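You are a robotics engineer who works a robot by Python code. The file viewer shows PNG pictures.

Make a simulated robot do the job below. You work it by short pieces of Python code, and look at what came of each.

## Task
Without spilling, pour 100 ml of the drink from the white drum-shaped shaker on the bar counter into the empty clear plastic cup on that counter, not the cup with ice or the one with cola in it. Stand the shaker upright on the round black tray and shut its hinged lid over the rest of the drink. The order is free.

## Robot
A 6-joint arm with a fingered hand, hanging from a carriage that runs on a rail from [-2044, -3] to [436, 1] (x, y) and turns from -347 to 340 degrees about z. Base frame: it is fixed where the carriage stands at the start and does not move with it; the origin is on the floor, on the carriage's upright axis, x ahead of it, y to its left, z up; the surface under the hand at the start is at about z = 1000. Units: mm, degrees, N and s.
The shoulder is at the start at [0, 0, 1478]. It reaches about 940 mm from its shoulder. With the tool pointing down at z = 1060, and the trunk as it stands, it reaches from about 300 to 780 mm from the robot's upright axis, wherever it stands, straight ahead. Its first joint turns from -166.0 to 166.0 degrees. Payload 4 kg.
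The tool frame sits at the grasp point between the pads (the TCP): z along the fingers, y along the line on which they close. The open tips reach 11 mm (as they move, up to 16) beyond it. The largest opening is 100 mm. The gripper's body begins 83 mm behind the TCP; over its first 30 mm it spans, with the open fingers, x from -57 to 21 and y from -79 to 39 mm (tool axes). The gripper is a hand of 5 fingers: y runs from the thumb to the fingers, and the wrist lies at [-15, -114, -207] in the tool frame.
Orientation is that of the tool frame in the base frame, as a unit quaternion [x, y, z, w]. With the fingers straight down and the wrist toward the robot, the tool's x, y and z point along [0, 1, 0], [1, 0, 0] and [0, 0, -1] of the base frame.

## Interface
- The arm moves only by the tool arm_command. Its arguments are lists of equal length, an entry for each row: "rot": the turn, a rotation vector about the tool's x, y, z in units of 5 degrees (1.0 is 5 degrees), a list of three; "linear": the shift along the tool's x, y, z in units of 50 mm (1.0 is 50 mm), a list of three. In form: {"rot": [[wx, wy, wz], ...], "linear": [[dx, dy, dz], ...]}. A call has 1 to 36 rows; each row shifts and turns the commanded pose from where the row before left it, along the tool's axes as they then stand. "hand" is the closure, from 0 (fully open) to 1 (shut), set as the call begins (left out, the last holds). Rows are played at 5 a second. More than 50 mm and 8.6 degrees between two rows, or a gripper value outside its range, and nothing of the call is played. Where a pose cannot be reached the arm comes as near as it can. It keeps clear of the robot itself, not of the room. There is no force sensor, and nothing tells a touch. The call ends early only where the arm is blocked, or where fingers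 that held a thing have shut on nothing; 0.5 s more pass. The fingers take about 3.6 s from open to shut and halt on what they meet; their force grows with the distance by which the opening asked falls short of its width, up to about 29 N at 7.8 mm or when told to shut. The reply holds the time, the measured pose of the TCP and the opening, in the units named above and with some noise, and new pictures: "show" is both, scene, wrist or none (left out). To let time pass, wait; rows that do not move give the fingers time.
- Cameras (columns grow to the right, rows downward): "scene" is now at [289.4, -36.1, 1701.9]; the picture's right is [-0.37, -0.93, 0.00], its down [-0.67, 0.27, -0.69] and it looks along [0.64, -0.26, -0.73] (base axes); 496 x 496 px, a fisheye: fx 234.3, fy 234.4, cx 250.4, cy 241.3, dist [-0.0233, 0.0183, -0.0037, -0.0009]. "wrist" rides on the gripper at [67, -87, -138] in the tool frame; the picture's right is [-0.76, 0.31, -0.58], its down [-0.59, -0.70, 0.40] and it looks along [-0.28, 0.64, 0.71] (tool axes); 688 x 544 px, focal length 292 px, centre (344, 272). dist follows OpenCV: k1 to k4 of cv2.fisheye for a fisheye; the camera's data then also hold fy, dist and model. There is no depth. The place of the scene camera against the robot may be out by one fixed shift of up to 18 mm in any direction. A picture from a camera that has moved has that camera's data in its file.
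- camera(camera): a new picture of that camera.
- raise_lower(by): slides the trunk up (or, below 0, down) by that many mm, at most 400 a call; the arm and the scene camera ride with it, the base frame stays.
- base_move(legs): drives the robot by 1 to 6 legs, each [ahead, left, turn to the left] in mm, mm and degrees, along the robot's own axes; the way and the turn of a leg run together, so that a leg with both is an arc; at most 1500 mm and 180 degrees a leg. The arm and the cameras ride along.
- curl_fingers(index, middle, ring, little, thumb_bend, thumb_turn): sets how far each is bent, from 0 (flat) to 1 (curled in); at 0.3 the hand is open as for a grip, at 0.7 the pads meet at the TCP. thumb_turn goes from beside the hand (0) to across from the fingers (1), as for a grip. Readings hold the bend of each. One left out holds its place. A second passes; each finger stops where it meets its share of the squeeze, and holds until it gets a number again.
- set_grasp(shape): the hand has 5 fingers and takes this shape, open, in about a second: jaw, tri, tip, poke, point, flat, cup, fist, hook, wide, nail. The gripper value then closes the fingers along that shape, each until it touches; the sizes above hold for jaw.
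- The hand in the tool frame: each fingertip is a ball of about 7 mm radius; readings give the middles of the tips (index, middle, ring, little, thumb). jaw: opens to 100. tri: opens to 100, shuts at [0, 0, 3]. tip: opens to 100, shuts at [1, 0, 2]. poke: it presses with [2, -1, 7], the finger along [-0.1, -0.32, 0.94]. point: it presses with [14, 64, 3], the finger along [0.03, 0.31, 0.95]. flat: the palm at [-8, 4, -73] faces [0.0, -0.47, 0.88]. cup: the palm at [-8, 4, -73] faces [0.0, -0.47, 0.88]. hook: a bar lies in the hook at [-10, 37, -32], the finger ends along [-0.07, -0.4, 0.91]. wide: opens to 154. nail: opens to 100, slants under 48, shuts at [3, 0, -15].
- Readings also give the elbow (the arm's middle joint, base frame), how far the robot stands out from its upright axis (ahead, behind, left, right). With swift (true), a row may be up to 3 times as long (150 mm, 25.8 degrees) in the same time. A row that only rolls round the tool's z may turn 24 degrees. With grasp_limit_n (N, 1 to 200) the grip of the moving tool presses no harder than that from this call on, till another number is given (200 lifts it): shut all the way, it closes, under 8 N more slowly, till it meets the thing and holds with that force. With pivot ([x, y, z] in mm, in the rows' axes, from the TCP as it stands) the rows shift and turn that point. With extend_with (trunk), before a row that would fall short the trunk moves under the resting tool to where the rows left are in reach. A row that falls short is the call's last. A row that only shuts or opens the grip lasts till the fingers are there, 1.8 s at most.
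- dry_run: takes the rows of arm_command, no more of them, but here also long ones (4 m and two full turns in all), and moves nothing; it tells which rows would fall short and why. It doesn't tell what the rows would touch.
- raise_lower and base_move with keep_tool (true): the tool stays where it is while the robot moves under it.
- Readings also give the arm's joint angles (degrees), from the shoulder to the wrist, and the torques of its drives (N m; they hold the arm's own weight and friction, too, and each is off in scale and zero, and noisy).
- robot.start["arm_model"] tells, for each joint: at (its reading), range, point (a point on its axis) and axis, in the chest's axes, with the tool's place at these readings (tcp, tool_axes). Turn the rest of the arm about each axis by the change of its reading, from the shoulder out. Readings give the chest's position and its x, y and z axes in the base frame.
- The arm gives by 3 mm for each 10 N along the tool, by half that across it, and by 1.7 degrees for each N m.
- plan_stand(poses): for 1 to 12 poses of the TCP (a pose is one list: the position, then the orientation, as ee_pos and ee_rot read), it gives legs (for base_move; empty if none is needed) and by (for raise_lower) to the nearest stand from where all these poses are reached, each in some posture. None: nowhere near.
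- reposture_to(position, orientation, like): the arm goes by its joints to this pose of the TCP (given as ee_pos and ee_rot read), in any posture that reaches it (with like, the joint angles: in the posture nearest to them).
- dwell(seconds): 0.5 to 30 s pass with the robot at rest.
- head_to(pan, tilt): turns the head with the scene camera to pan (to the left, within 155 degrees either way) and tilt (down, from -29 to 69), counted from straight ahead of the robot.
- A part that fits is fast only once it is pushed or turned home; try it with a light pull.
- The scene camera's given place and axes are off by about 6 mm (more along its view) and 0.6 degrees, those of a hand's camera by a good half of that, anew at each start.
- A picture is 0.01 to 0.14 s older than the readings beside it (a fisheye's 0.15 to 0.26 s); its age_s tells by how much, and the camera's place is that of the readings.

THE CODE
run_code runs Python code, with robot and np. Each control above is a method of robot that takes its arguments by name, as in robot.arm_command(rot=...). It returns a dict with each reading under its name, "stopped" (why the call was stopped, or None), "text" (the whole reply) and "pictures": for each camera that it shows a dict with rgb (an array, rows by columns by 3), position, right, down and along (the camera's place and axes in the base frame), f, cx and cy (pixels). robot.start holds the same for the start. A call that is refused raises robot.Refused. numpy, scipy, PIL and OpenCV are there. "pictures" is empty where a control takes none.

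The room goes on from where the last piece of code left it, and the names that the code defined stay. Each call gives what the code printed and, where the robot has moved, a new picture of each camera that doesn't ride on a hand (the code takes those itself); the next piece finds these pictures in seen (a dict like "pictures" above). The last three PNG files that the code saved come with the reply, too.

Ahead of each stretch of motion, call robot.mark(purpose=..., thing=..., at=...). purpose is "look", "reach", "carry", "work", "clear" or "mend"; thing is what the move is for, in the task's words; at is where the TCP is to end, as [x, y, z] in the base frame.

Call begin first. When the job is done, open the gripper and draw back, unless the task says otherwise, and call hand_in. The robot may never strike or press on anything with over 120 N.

Request:
begin()

```text
The code runs in /workdir/runs/start0.
time_s: 0.0
ee_pos: [637.5, 184.8, 1374.2]
ee_rot: [0.707, 0.707, 0.0, -0.001]
opening: 99.9
shape: jaw
bend: [0.3, 0.3, 0.3, 0.3, 0.3, 0.98]
fingertips: [[6.1, 55.3, 0.1], [-10.6, 57.0, 3.7], [-28.0, 57.2, -0.8], [-42.4, 52.5, -20.8], [-0.4, -58.3, 3.1]]
joint angles: [-14.7, 61.2, 0.0, 86.1, -23.1, -112.9, 33.3]
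joint torques: [0.03, 23.49, 0.08, 6.21, 0.27, 0.79, -0.09]
elbow: [333.4, 86.5, 1331.7]
trunk travel left (down, up): [-430.0, 170.0]
robot x, y, heading: [-1.5, 1.5, 0.0]
stands out: [708.0, 94.0, 269.0, 97.0]
chest position: [-0.7, 1.0, 1477.8]
chest axes: [[1.0, 0.0, 0.0], [0.0, 1.0, 0.0], [0.0, 0.0, 1.0]]
head pan, tilt: [-22.0, 46.6]
at 0 s; pictures: scene
```

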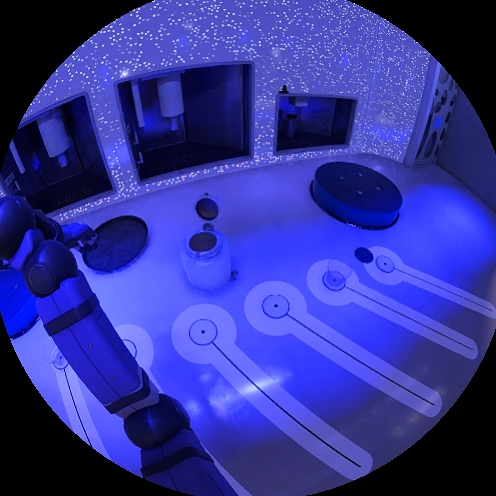

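```python
from PIL import Image
import cv2, json
print({k:v for k,v in robot.start.items() if k not in('pictures','text')})
s=robot.camera(camera='scene'); w=robot.camera(camera='wrist')
print(s['text'])
S=s['pictures']['scene']; W=w['pictures']['wrist']
print({k:v for k,v in S.items() if k!='rgb'});print({k:v for k,v in W.items() if k!='rgb'})
def save(rgb,name,box=None,sc=2,gamma=1.0,gray=False):
    a=np.array(rgb)
    if box: a=a[box[1]:box[3],box[0]:box[2]]
    a=(255*(a/255.)**gamma).astype(np.uint8)
    a=cv2.resize(a,None,fx=sc,fy=sc,interpolation=cv2.INTER_CUBIC)
    Image.fromarray(a).save(name)
save(S['rgb'],'s.png',sc=3,gamma=0.7); save(W['rgb'],'w.png',sc=2,gamma=0.7)
```

```text
{'stopped': None, 'time_s': 0.0, 'ee_pos': [637.5, 184.8, 1374.2], 'ee_rot': [0.707, 0.707, 0.0, -0.001], 'opening': 99.9, 'shape': 'jaw', 'bend': [0.3, 0.3, 0.3, 0.3, 0.3, 0.98], 'fingertips': [[6.1, 55.3, 0.1], [-10.6, 57.0, 3.7], [-28.0, 57.2, -0.8], [-42.4, 52.5, -20.8], [-0.4, -58.3, 3.1]], 'joint angles': [-14.7, 61.2, 0.0, 86.1, -23.1, -112.9, 33.3], 'joint torques': [0.03, 23.49, 0.08, 6.21, 0.27, 0.79, -0.09], 'elbow': [333.4, 86.5, 1331.7], 'trunk travel left (down, up)': [-430.0, 170.0], 'robot x, y, heading': [-1.5, 1.5, 0.0], 'stands out': [708.0, 94.0, 269.0, 97.0], 'chest position': [-0.7, 1.0, 1477.8], 'chest axes': [[1.0, 0.0, 0.0], [0.0, 1.0, 0.0], [0.0, 0.0, 1.0]], 'head pan, tilt': [-22.0, 46.6], 'arm_model': {'at': [-14.72, 61.16, 0.0, 86.12, -23.12, -112.86, 33.32], 'range': [[-164.0, 164.0], [-66.0, 124.0], [0.0, 0.0], [2.0, 147.0], [-84.0, 84.0], [-115.0, 115.0], [-172.0, 172.0]], 'point': [[0.0, 0.0, 102.8], [0.0, 0.0, 0.0], [94.3, 24.8, -53.7], [332.0, 87.2, -146.2], [493.0, 129.5, 43.7], [522.8, 169.1, 104.1], [564.9, 169.1, 48.2]], 'axis': [[0.0, 0.0, -1.0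], [0.2541, -0.9672, 0.0], [0.0, 0.0, 0.0], [0.2541, -0.9672, 0.0], [0.8137, 0.2138, -0.5405], [0.439, -0.8356, 0.3304], [0.6018, 0.0004, -0.7987]], 'slides': [False, False, False, False, False, False, False], 'tcp': [637.0, 184.1, -102.8], 'tool_axes': [[-0.0003, 1.0, 0.0002], [1.0, 0.0003, -0.0001], [-0.0001, 0.0002, -1.0]]}}
taken
{'position': array([ 289.4,  -36.1, 1701.9]), 'right': array([-0.3749, -0.9271,  0.    ]), 'down': array([-0.674 ,  0.2726, -0.6866]), 'along': array([ 0.6365, -0.2574, -0.727 ]), 'f': 234.3, 'cx': 250.4, 'cy': 241.3, 'fy': 234.4, 'dist': array([-0.0233,  0.0183, -0.0037, -0.0009]), 'model': 'fisheye', 'age_s': 0.212}
{'position': array([ 550.2,  249.3, 1512.9]), 'right': array([ 0.3077, -0.7568,  0.5768]), 'down': array([-0.7019, -0.5897, -0.3994]), 'along': array([ 0.6423, -0.2819, -0.7127]), 'f': 291.6, 'cx': 344.0, 'cy': 272.0, 'age_s': 0.022}
at 0 s; pictures: s.png, w.png
```

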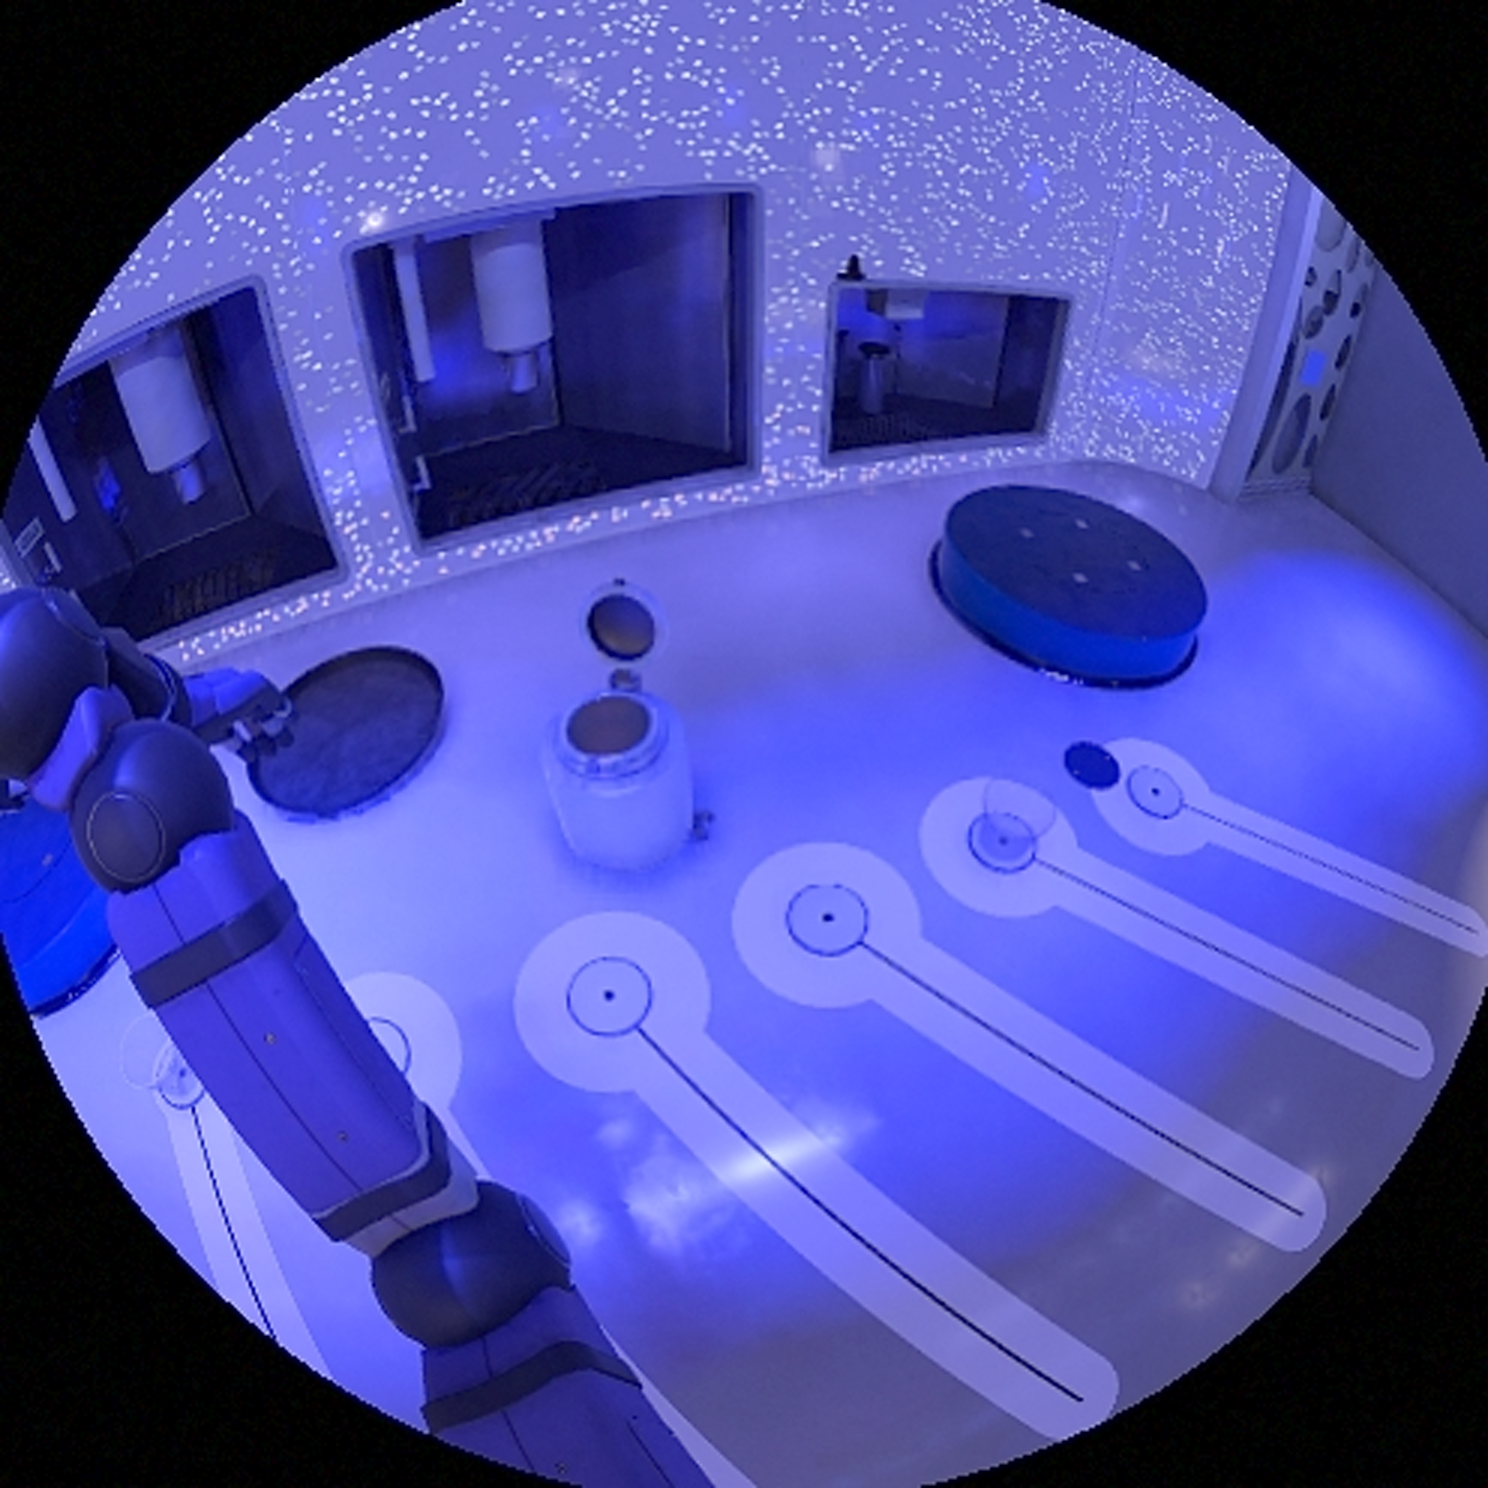

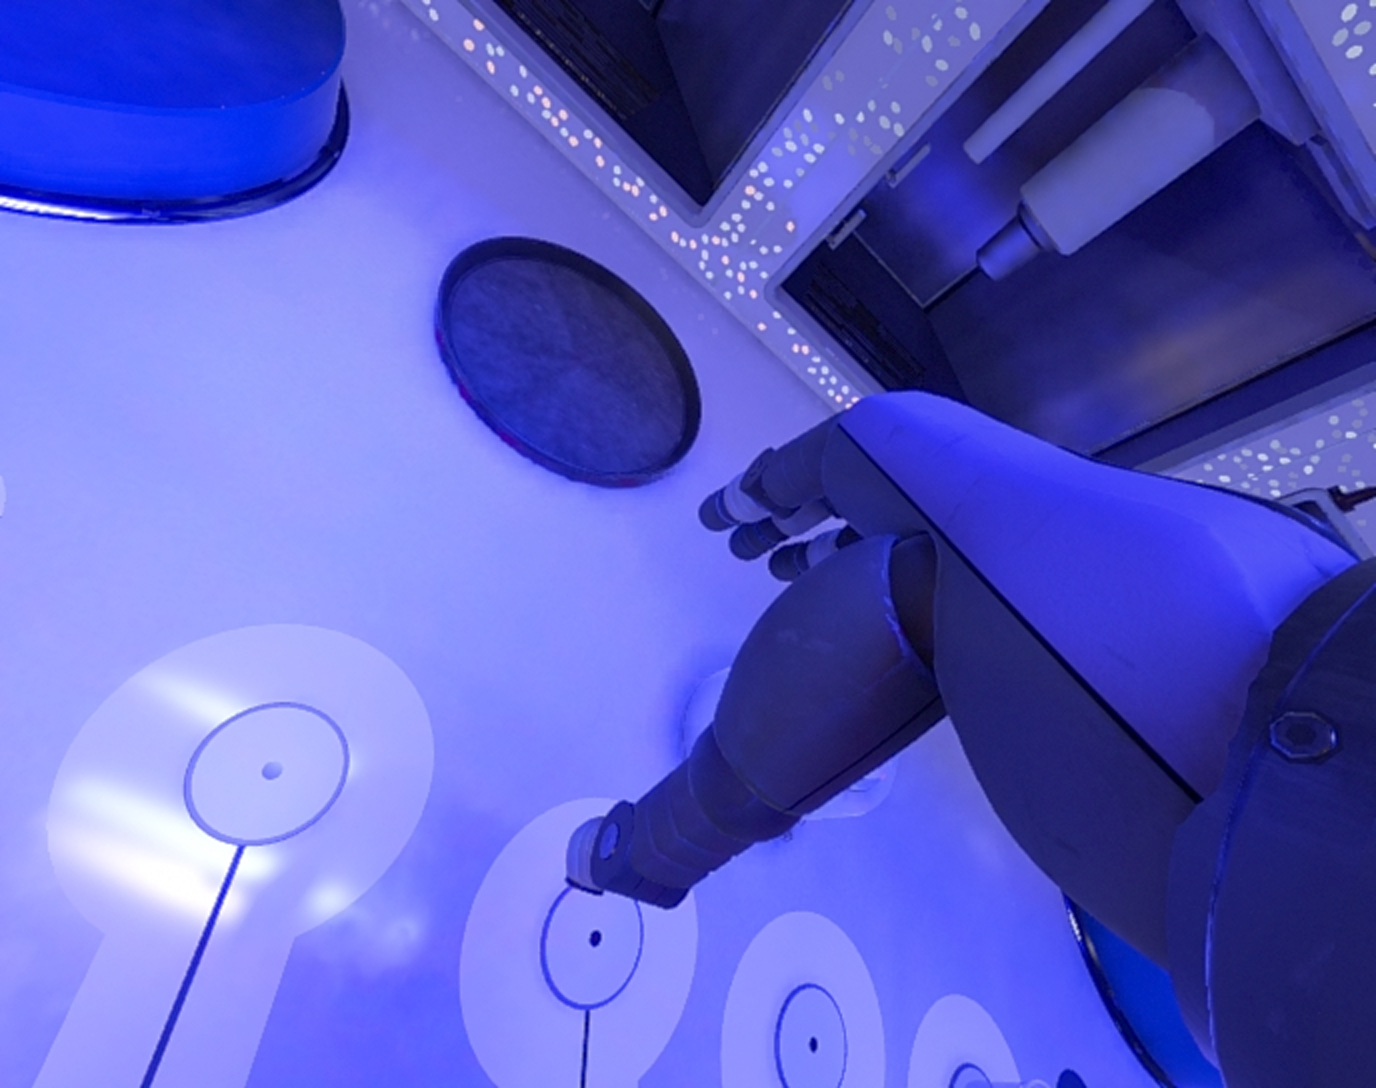

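```python
from scipy.spatial.transform import Rotation as Rot
def ray(P,u,v):
    if P.get('model')=='fisheye':
        K=np.array([[P['f'],0,P['cx']],[0,P['fy'],P['cy']],[0,0,1.]])
        xd=(u-P['cx'])/P['f']; yd=(v-P['cy'])/P['fy']; td=np.hypot(xd,yd); t=td; k=P['dist']
        for _ in range(30): t=td/(1+k[0]*t**2+k[1]*t**4+k[2]*t**6+k[3]*t**8)
        d=np.array([xd/td*np.sin(t),yd/td*np.sin(t),np.cos(t)])
    else:
        d=np.array([(u-P['cx'])/P['f'],(v-P['cy'])/P['f'],1.]); d/=np.linalg.norm(d)
    return d[0]*np.array(P['right'])+d[1]*np.array(P['down'])+d[2]*np.array(P['along'])
def onz(P,u,v,z):
    d=ray(P,u,v); p=np.array(P['position']); return p+d*(z-p[2])/d[2]
def proj(P,X):
    X=np.atleast_2d(np.array(X,float))-np.array(P['position'])
    x=X@np.array(P['right']);y=X@np.array(P['down']);z=X@np.array(P['along'])
    if P.get('model')=='fisheye':
        r=np.hypot(x,y); t=np.arctan2(r,z); k=P['dist']; td=t*(1+k[0]*t**2+k[1]*t**4+k[2]*t**6+k[3]*t**8)
        return np.c_[P['cx']+P['f']*td*x/r,P['cy']+P['fy']*td*y/r]
    return np.c_[P['cx']+P['f']*x/z,P['cy']+P['f']*y/z]
def tri(obs):
    A=np.zeros((3,3));b=np.zeros(3)
    for P,u,v in obs:
        d=ray(P,u,v);M=np.eye(3)-np.outer(d,d);A+=M;b+=M@np.array(P['position'])
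    X=np.linalg.solve(A,b)
    return X,[np.round(proj(P,X)[0]-[u,v],1) for P,u,v in obs]
def avg(cam,n=8):
    ps=[robot.camera(camera=cam)['pictures'][cam] for _ in range(n)]
    P=dict(ps[-1]); P['rgb']=np.mean([p['rgb'].astype(float) for p in ps],0)
    for k in('position','right','down','along'): P[k]=np.mean([p[k] for p in ps],0)
    return P
def zoom(P,name,box,sc=8,mode='stretch',pts=None,grid=10):
    a=np.array(P['rgb'],float)[box[1]:box[3],box[0]:box[2]]
    if mode=='stretch':
        lo=np.percentile(a,0.3,axis=(0,1));hi=np.percentile(a,99.7,axis=(0,1)); a=(a-lo)/(hi-lo+1e-6)*255
    elif mode=='gamma': a=255*(a/255)**0.7
    a=cv2.resize(np.clip(a,0,255).astype(np.float32),None,fx=sc,fy=sc,interpolation=cv2.INTER_CUBIC)
    a=np.ascontiguousarray(np.clip(a,0,255).astype(np.uint8))
    if grid:
        for u in range((box[0]//grid+1)*grid,box[2],grid):
            x=int((u-box[0]+.5)*sc); cv2.line(a,(x,0),(x,8),(255,255,0),1); cv2.putText(a,str(u),(x-12,20),0,0.4,(255,255,0),1)
        for v in range((box[1]//grid+1)*grid,box[3],grid):
            y=int((v-box[1]+.5)*sc); cv2.line(a,(0,y),(8,y),(255,255,0),1); cv2.putText(a,str(v),(10,y+4),0,0.4,(255,255,0),1)
    if pts is not None:
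        for u,v in pts:
            if abs(u)<5000 and abs(v)<5000: cv2.circle(a,(int((u-box[0]+.5)*sc),int((v-box[1]+.5)*sc)),1,(255,0,0),-1)
    Image.fromarray(a).save(name)
S0=avg('scene');W0=avg('wrist')
zoom(S0,'a.png',(165,180,255,300),10)
zoom(S0,'b.png',(300,230,410,310),10)
zoom(S0,'c.png',(20,315,100,395),10)
print(tri([(S0,202.6,331.3),(W0,297.5,469)]),tri([(S0,275.7,305.3),(W0,406.5,522)]))
for n,(u,v) in dict(sh=(208,275),tray=(115,245),cupR=(334,280),cupL=(60,358)).items(): print(n,onz(S0,u,v,1000))
```

```text
(array([ 596.48884664,   -1.32106293, 1020.00064118]), [array([ 0.4, -3. ]), array([-5.4,  4.5])]) (array([ 600.09987737, -252.20859906, 1014.40033349]), [array([ 0. , -2.4]), array([-3.3,  3.6])])
sh [ 804.07964276  -75.45807818 1000.        ]
tray [1116.09221678  302.5870978  1000.        ]
cupR [ 601.87315946 -500.12665917 1000.        ]
cupL [ 622.89882286  575.12478576 1000.        ]
at 0 s; pictures: a.png, b.png, c.png
```

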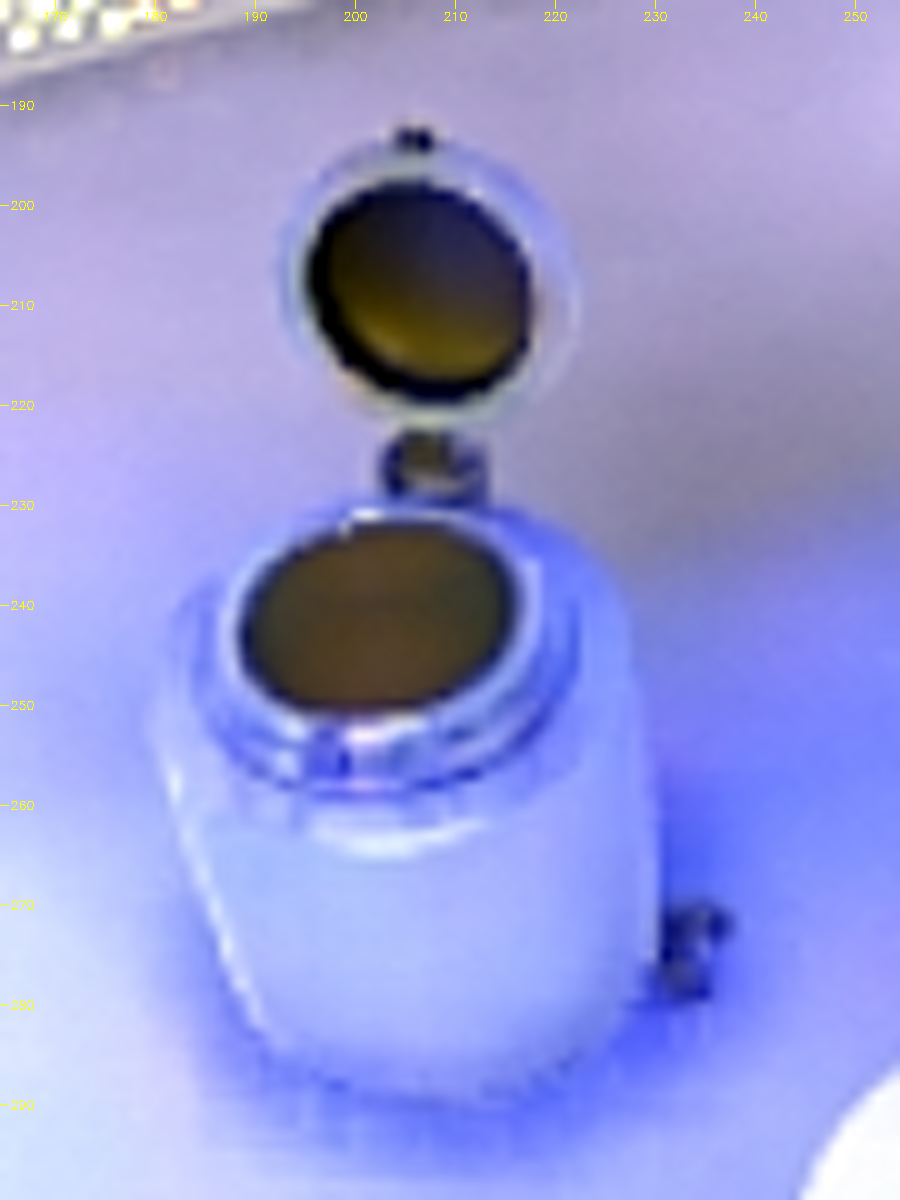

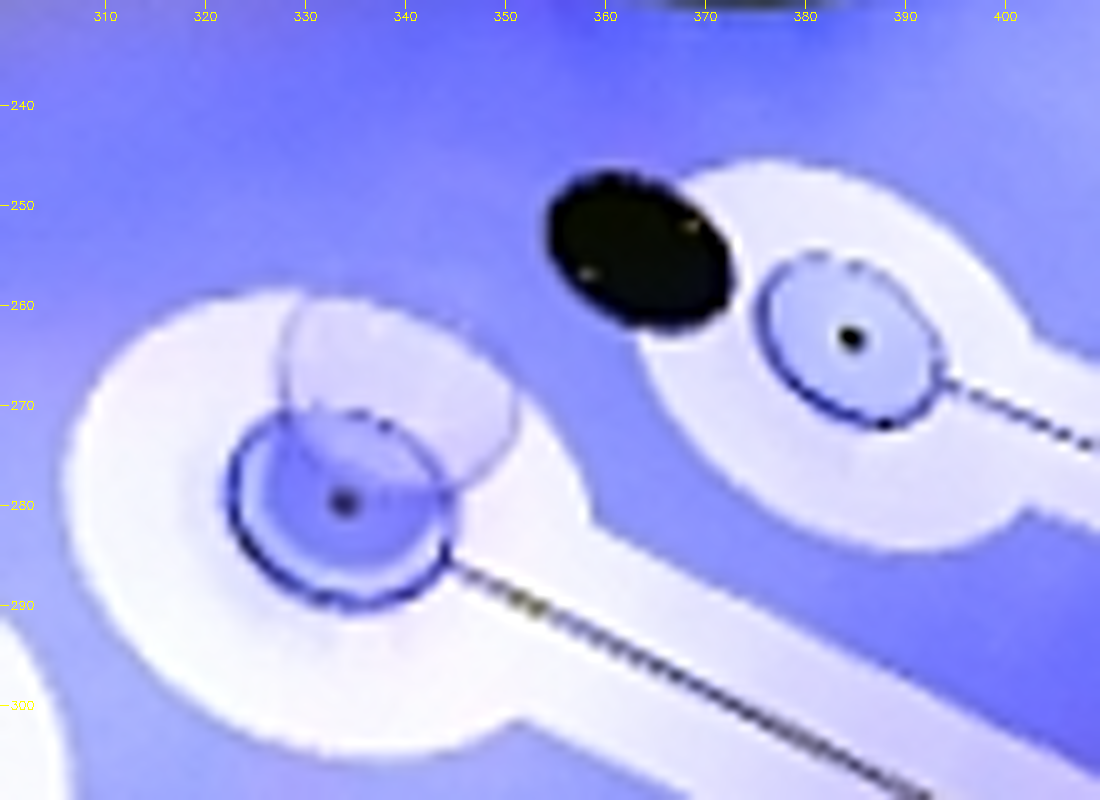

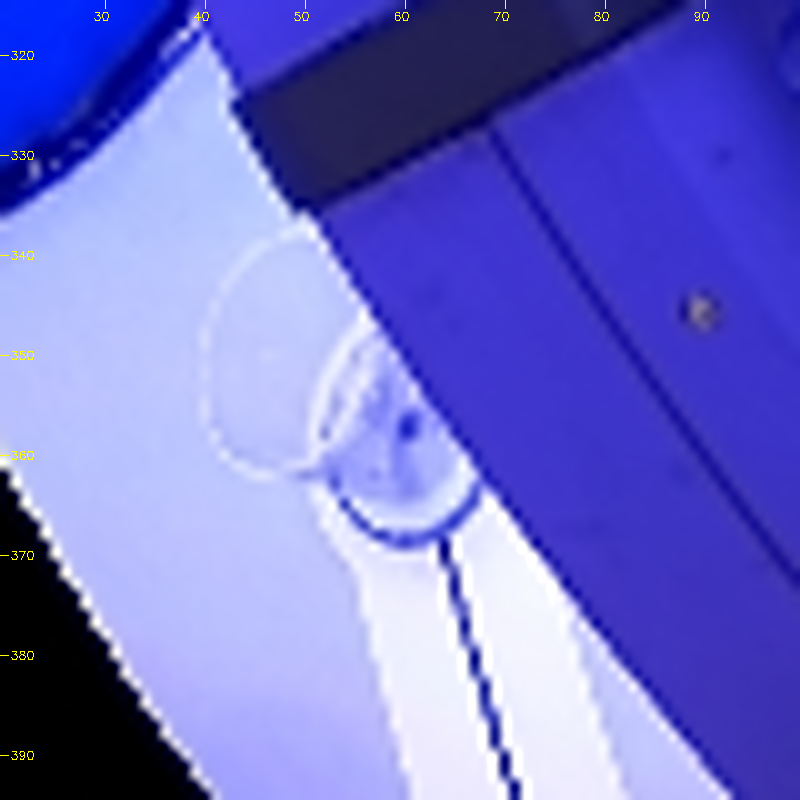

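```python
robot.mark(purpose='look',thing='the cups on the bar counter',at=[637.5,184.8,1374.2])
r=robot.head_to(pan=35,tilt=48); print(r['text'])
S1=avg('scene',12)
print({k:v for k,v in S1.items() if k!='rgb'})
zoom(S1,'a.png',(0,0,496,496),3,'gamma',grid=50)
zoom(W0,'b.png',(320,310,560,544),5,'gamma',grid=20)
```

```text
time_s: 1.7
ee_pos: [637.5, 184.8, 1374.2]
ee_rot: [0.707, 0.707, 0.0, -0.001]
opening: 99.9
shape: jaw
bend: [0.3, 0.3, 0.3, 0.3, 0.3, 0.98]
fingertips: [[6.1, 55.3, 0.1], [-10.6, 57.0, 3.7], [-28.0, 57.2, -0.8], [-42.4, 52.5, -20.8], [-0.4, -58.3, 3.1]]
joint angles: [-14.7, 61.2, 0.0, 86.1, -23.1, -112.9, 33.3]
joint torques: [0.07, 23.93, -0.01, 6.27, 0.26, 0.81, -0.08]
elbow: [333.4, 86.5, 1331.7]
trunk travel left (down, up): [-430.0, 170.0]
robot x, y, heading: [-1.5, 1.5, 0.0]
stands out: [708.0, 94.0, 269.0, 94.0]
chest position: [-0.7, 1.0, 1477.8]
chest axes: [[1.0, 0.0, 0.0], [0.0, 1.0, 0.0], [0.0, 0.0, 1.0]]
head pan, tilt: [35.1, 48.1]
{'position': array([ 277.5,   54.4, 1699.5]), 'right': array([ 0.5747, -0.8184,  0.    ]), 'down': array([-0.6088, -0.4275, -0.6683]), 'along': array([ 0.547 ,  0.3841, -0.7439]), 'f': 234.3, 'cx': 250.4, 'cy': 241.3, 'fy': 234.4, 'dist': array([-0.0233,  0.0183, -0.0037, -0.0009]), 'model': 'fisheye', 'age_s': 0.197}
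at 2 s; pictures: scene, a.png, b.png
```

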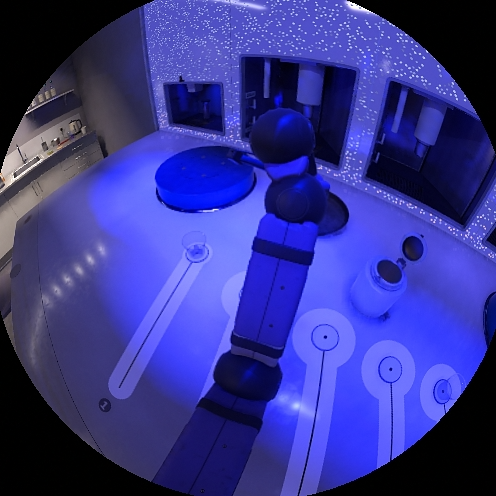

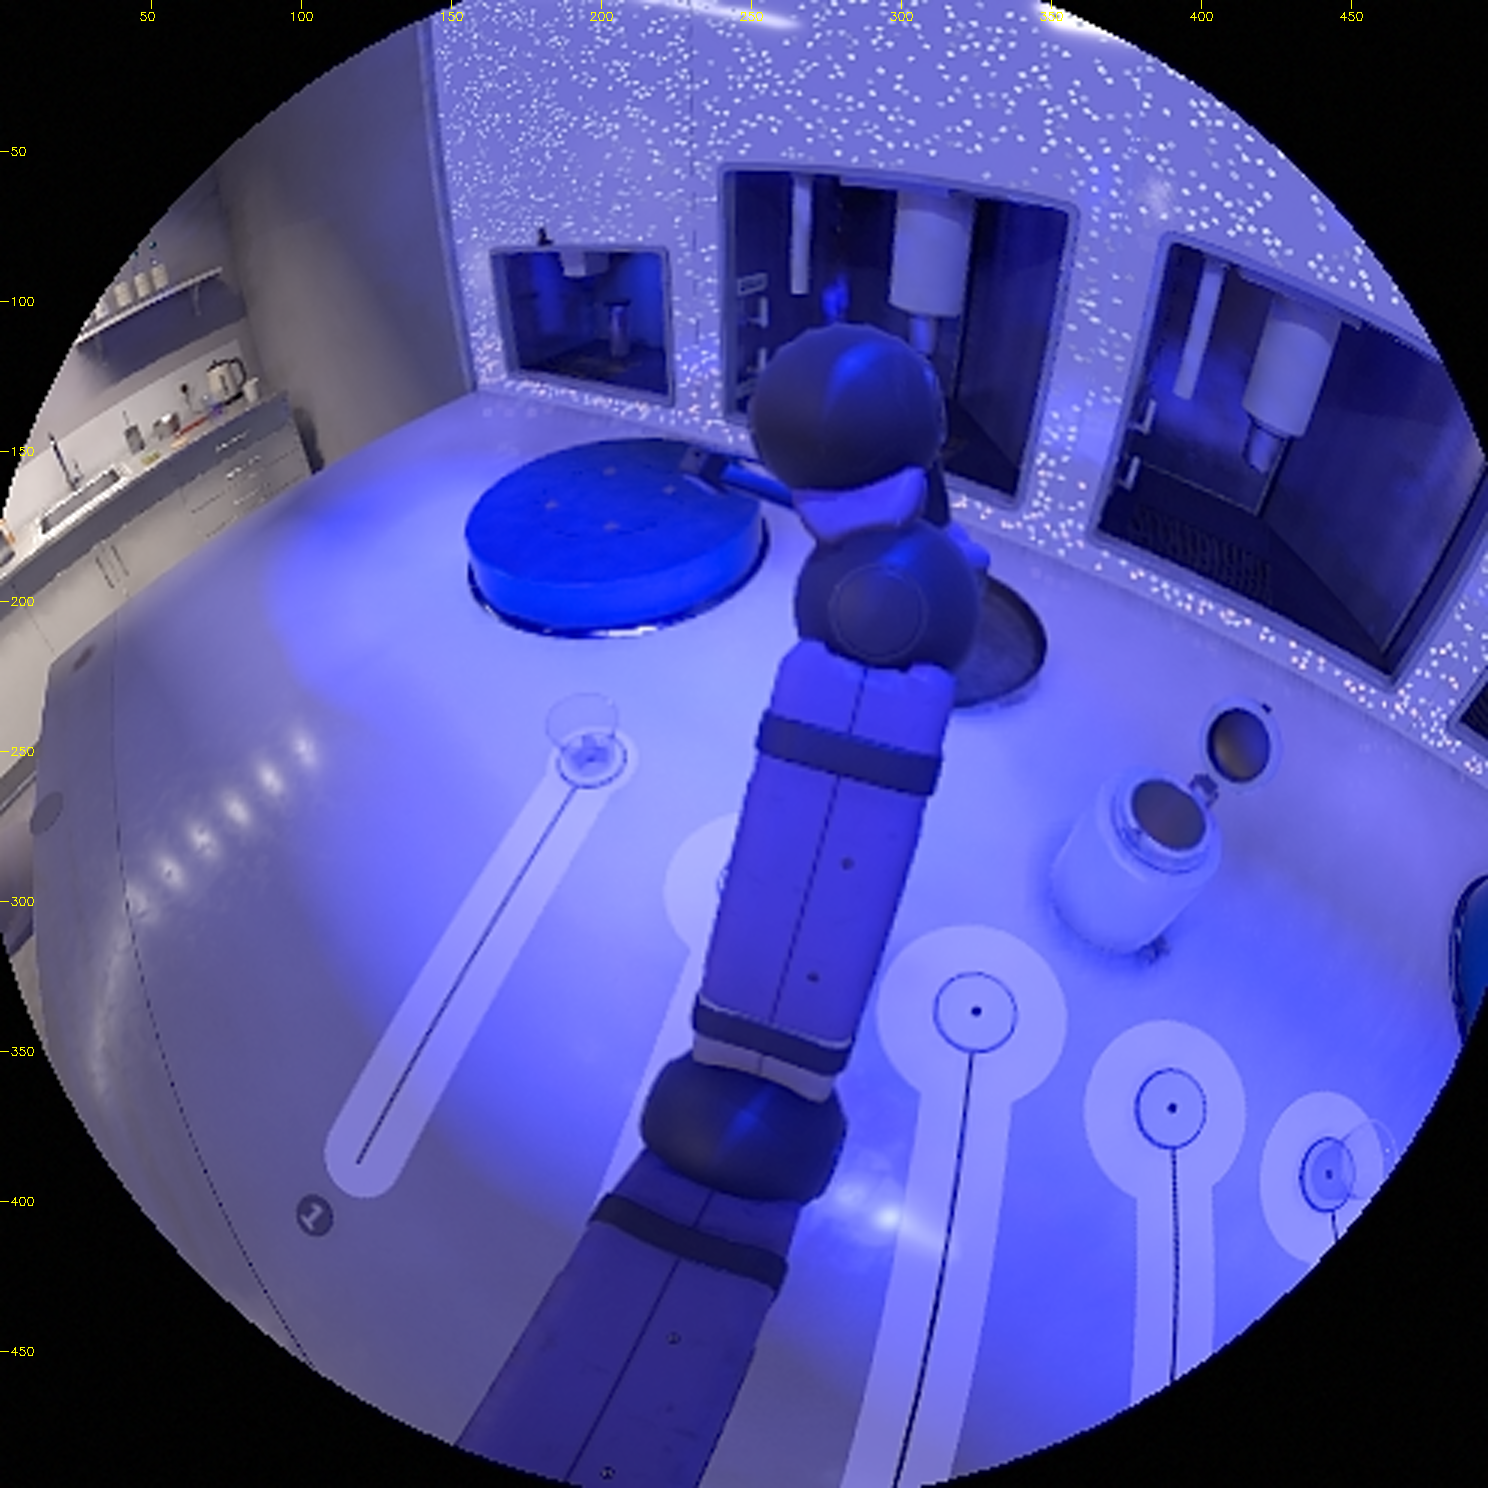

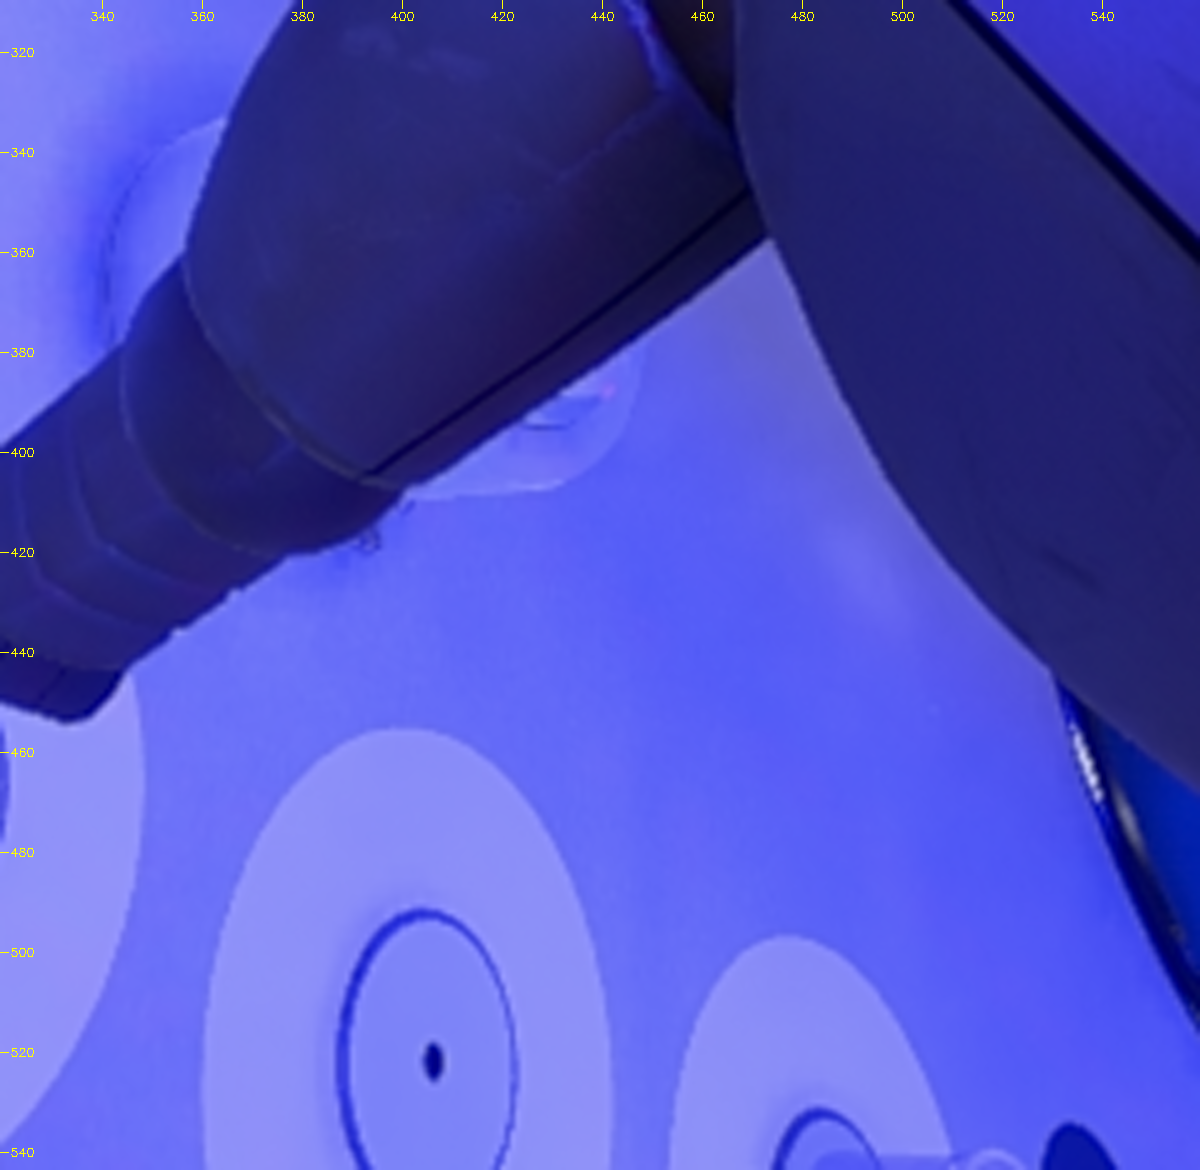

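```python
zoom(S1,'a.png',(335,220,440,335),10)
zoom(S1,'b.png',(165,215,225,275),14)
zoom(S1,'c.png',(410,355,480,425),14)
def dot(P,u,v,r=3,dark=True):
    g=np.array(P['rgb'],float).sum(2); u0,v0=int(round(u)),int(round(v))
    a=g[v0-r:v0+r+1,u0-r:u0+r+1]; w=np.clip(np.median(np.r_[a[0],a[-1],a[:,0],a[:,-1]])-a,0,None); w[w<0.15*w.max()]=0
    yy,xx=np.mgrid[v0-r:v0+r+1,u0-r:u0+r+1]; return (w*xx).sum()/w.sum(),(w*yy).sum()/w.sum()
D={'d3':[(S0,*dot(S0,202.6,331.3)),(S1,*dot(S1,325,336.6)),(W0,*dot(W0,297.5,469,6))],
'd4':[(S0,*dot(S0,275.7,305.3)),(S1,*dot(S1,390.3,369)),(W0,*dot(W0,406.5,522,6))],
'd5':[(S0,*dot(S0,334,279.7)),(S1,*dot(S1,442.5,391))]}
for k,o in D.items():
    print(k,[np.round(x[1:],2) for x in o],tri(o[:2]),[onz(*x,1000).round(1) for x in o])
print('d2',onz(W0,135.5,385,1000))
```

```text
d3 [array([202.51, 331.32]), array([324.94, 336.62]), array([297.25, 468.78])] (array([ 553.30295433,   -1.21494931, 1095.50541831]), [array([0.1, 0.3]), array([ 0.1, -0.3])]) [array([ 595.9,    4.4, 1000. ]), array([ 595.9,  -10. , 1000. ]), array([ 607.1,  -17.2, 1000. ])]
d4 [array([275.46, 305.39]), array([390.27, 368.81]), array([406.27, 521.88])] (array([ 550.02022836, -218.08981132, 1108.66808563]), [array([-0. ,  0.1]), array([ 0.1, -0.1])]) [array([ 598.1, -251.7, 1000. ]), array([ 599.8, -267.9, 1000. ]), array([ 608.8, -273. , 1000. ])]
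d5 [array([334.  , 279.79]), array([442.51, 390.98])] (array([ 547.7574843 , -418.63082062, 1123.56702555]), [array([-0.1, -0. ]), array([0. , 0.1])]) [array([ 602.7, -500.7, 1000. ]), array([ 606. , -519.8, 1000. ])]
d2 [ 610.42641503  261.60605484 1000.        ]
at 2 s; pictures: a.png, b.png, c.png
```

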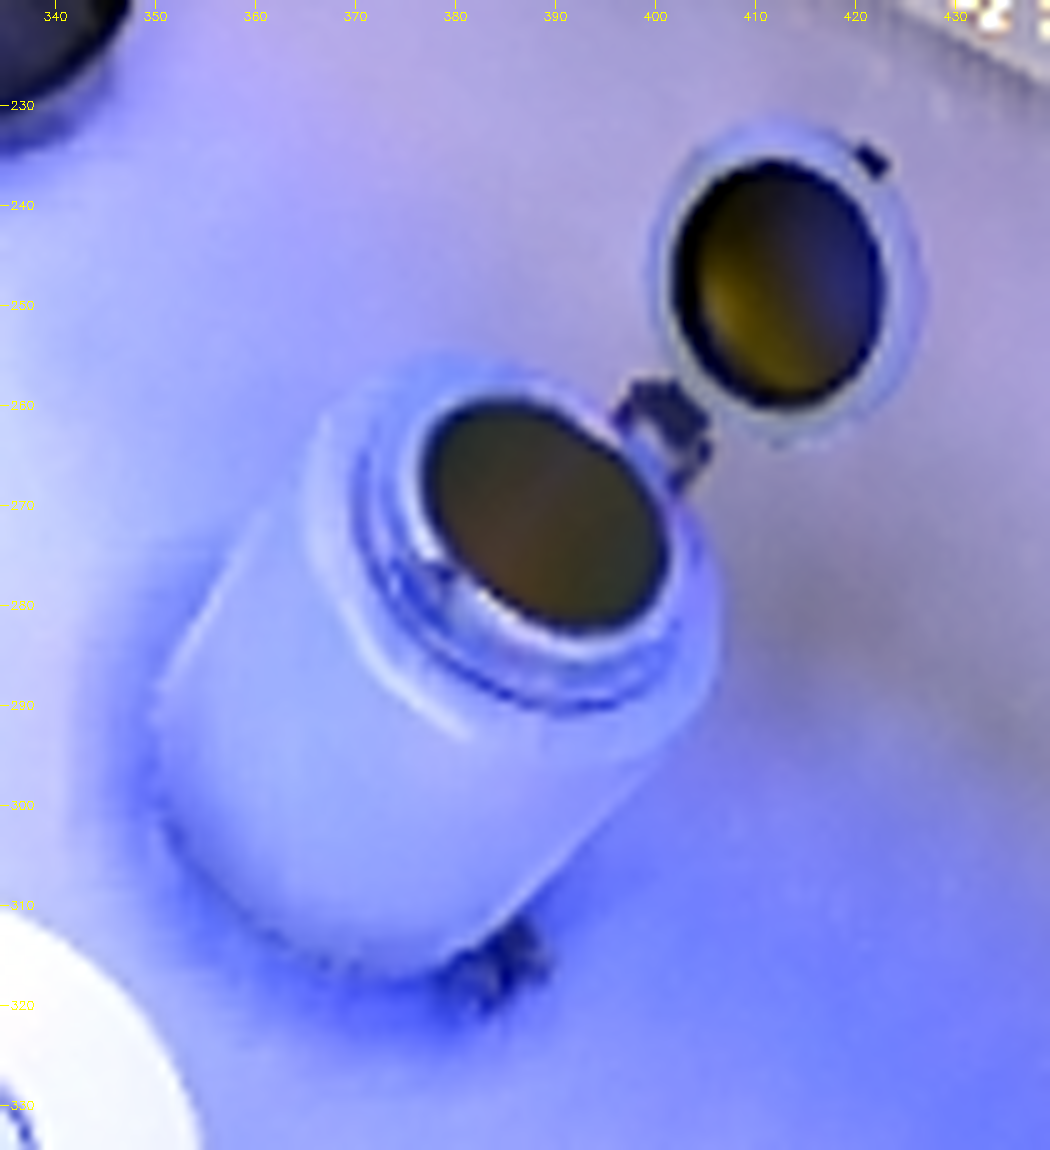

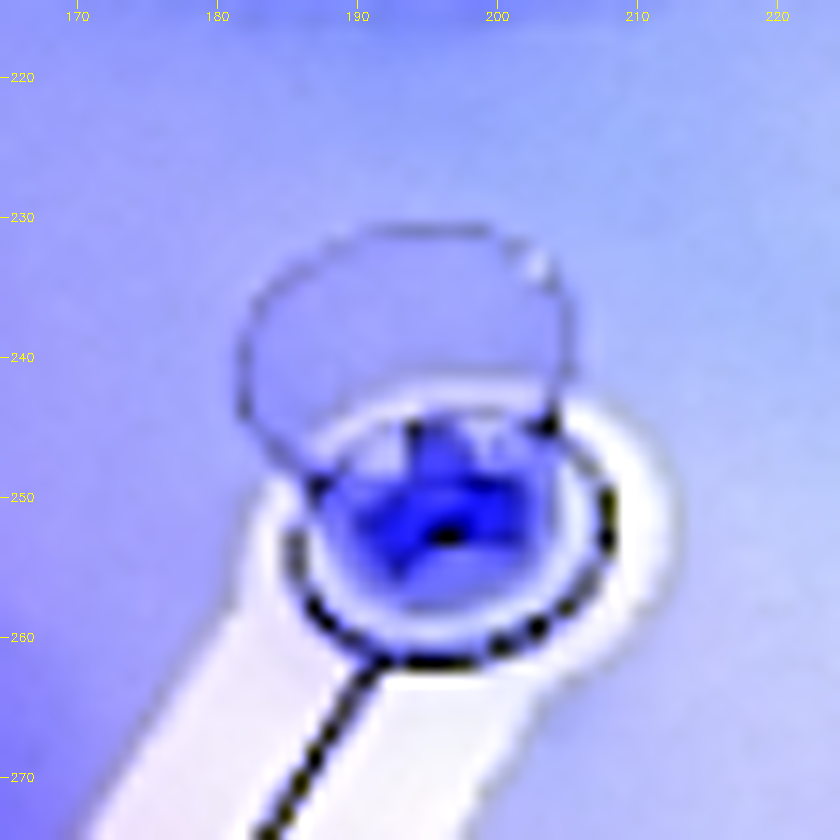

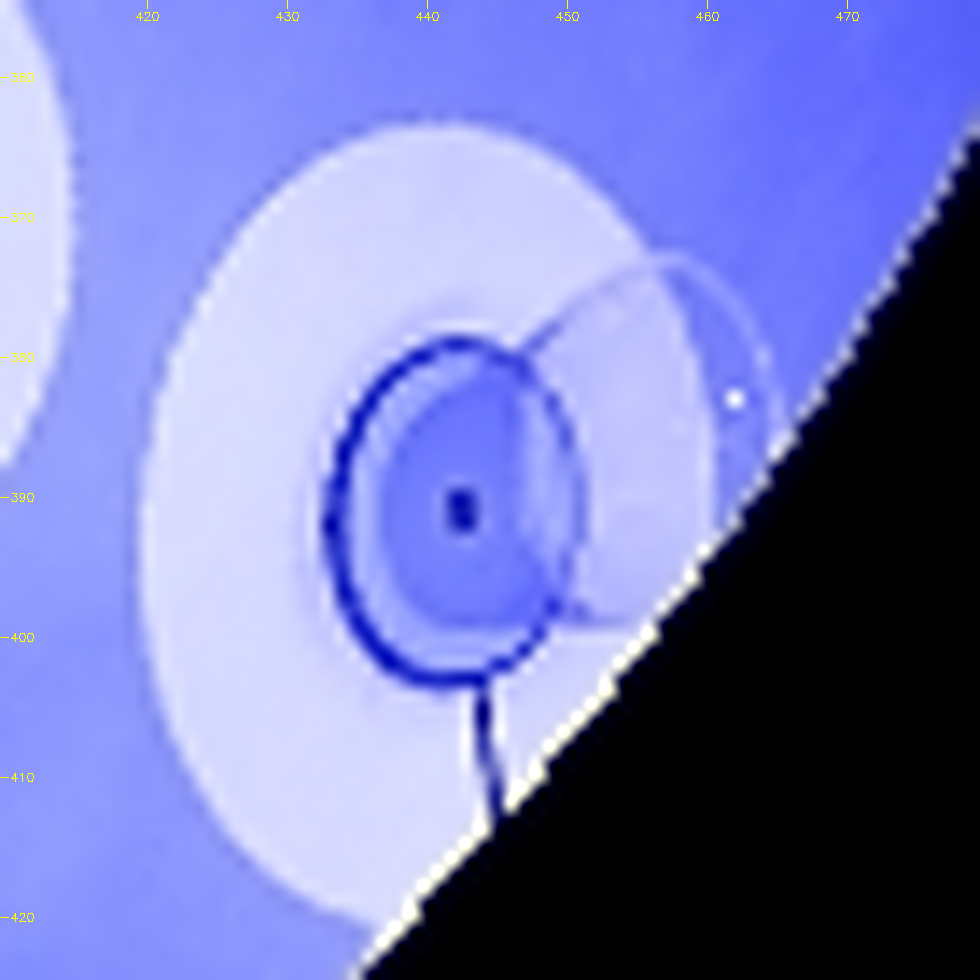

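```python
def rect(P,O,e1,e2,n1,n2,res):
    i,j=np.meshgrid(np.arange(n1),np.arange(n2))
    X=np.array(O)+res*(i.reshape(-1,1)*np.array(e1)+j.reshape(-1,1)*np.array(e2))
    uv=proj(P,X).astype(np.float32)
    z=(X-P['position'])@P['along']; uv[z<1]=-10
    return cv2.remap(np.array(P['rgb'],np.float32),uv[:,0].reshape(n2,n1),uv[:,1].reshape(n2,n1),cv2.INTER_CUBIC)
ims=[rect(P,[1500,900,1000],[0,-1,0],[-1,0,0],950,700,2.) for P in (S0,S1,W0)]
for n,im in zip('abc',ims):
    im=np.ascontiguousarray((255*(np.clip(im,0,255)/255)**0.7).astype(np.uint8))
    for y in range(-900,901,100): cv2.putText(im,str(y),((900-y)//2-12,12),0,0.35,(255,255,0)); cv2.line(im,((900-y)//2,14),((900-y)//2,22),(255,255,0))
    for x in range(100,1500,100): cv2.putText(im,str(x),(8,(1500-x)//2+4),0,0.35,(255,255,0)); cv2.line(im,(0,(1500-x)//2),(6,(1500-x)//2),(255,255,0))
    Image.fromarray(im).save(n+'.png')
```

```text
at 2 s; pictures: a.png, b.png, c.png
```

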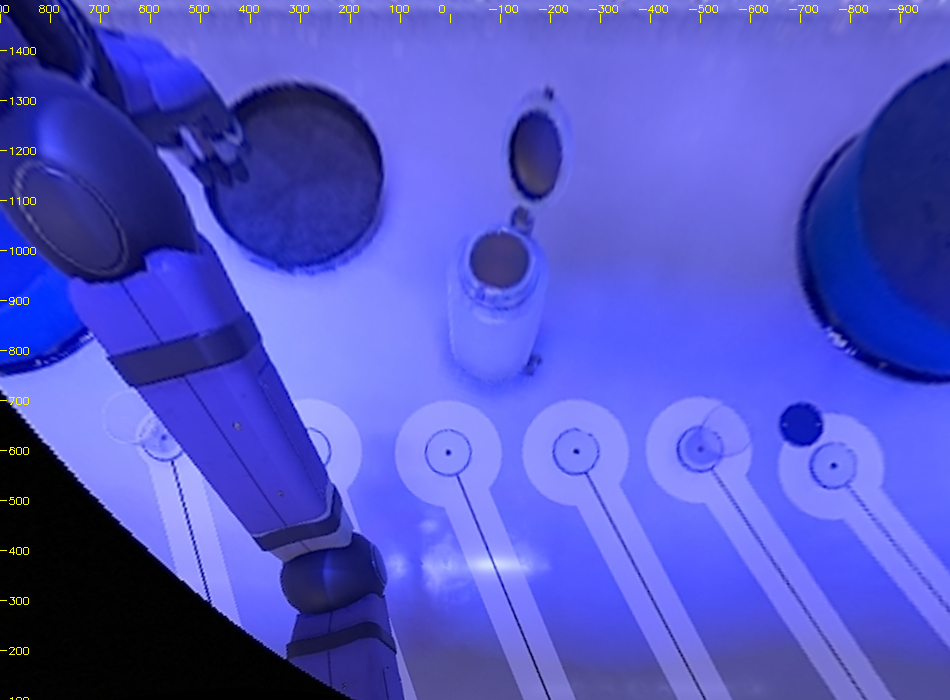

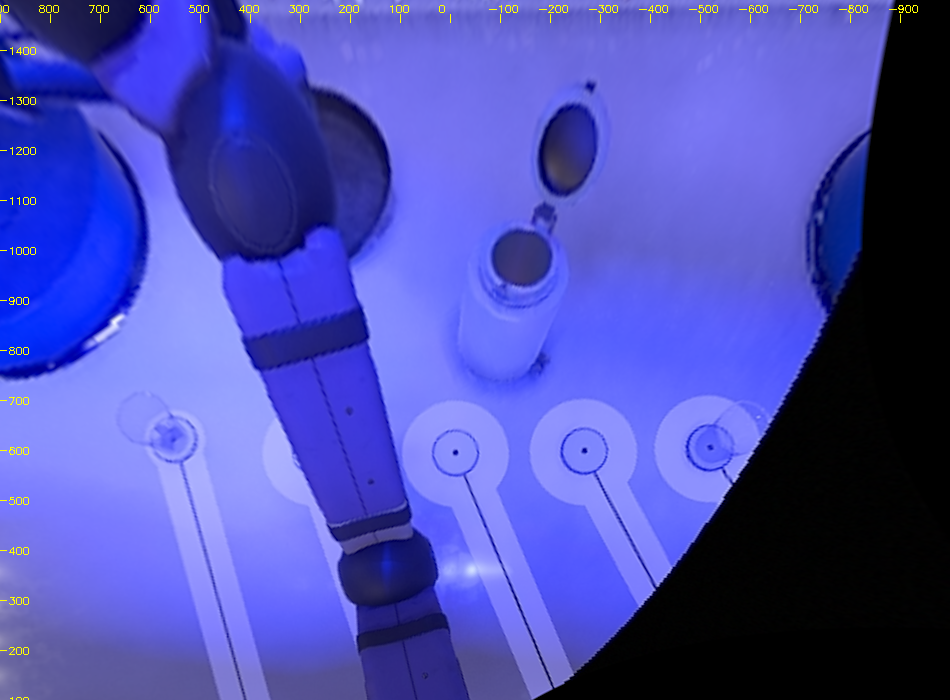

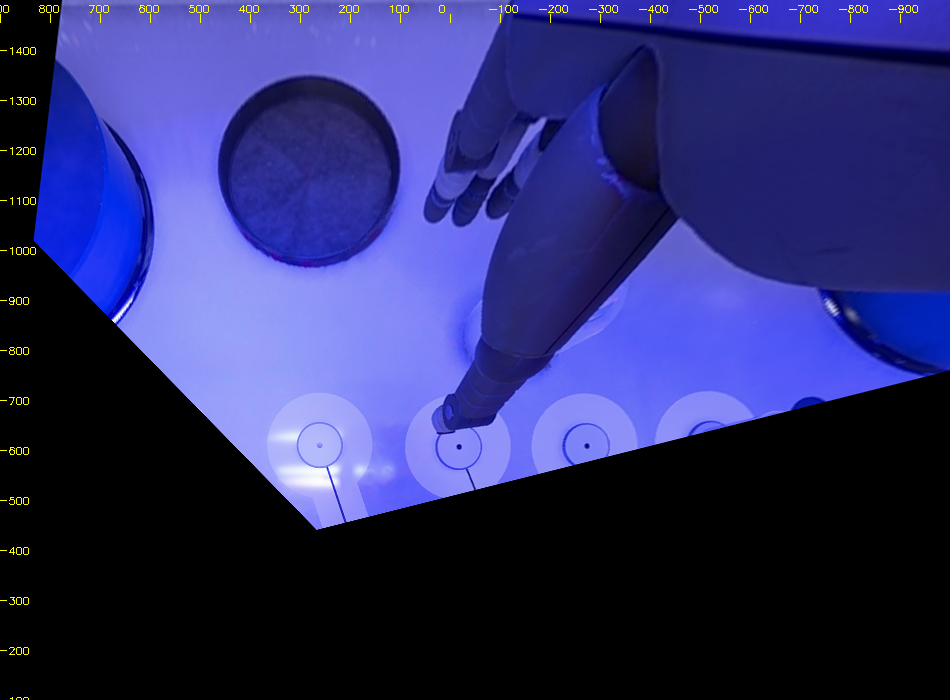

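```python
# wall plane guess
for P,uv in((S0,(141,183)),(S1,(365,179)),(W0,(386,145))): print(ray(P,*uv))
print(tri([(S0,140.5,182),(S1,365,178.5),(W0,388,144)]))
ims=[rect(P,[1530,900,1700],[0,-1,0],[0,0,-1],1000,400,2.) for P in (S0,S1,W0)]
im=np.vstack(ims); Image.fromarray((255*(np.clip(im,0,255)/255)**0.7).astype(np.uint8)).save('a.png')
```

```text
[ 0.87706725  0.12809016 -0.46290643]
[ 0.88601063  0.05200003 -0.46090162]
[ 0.90194523 -0.12186305 -0.41417354]
(array([1416.04477511,  126.99709305, 1115.30498662]), [array([ 0.4, -0.3]), array([-0.6, -1.2]), array([-0.7,  2.3])])
at 2 s; pictures: a.png
```

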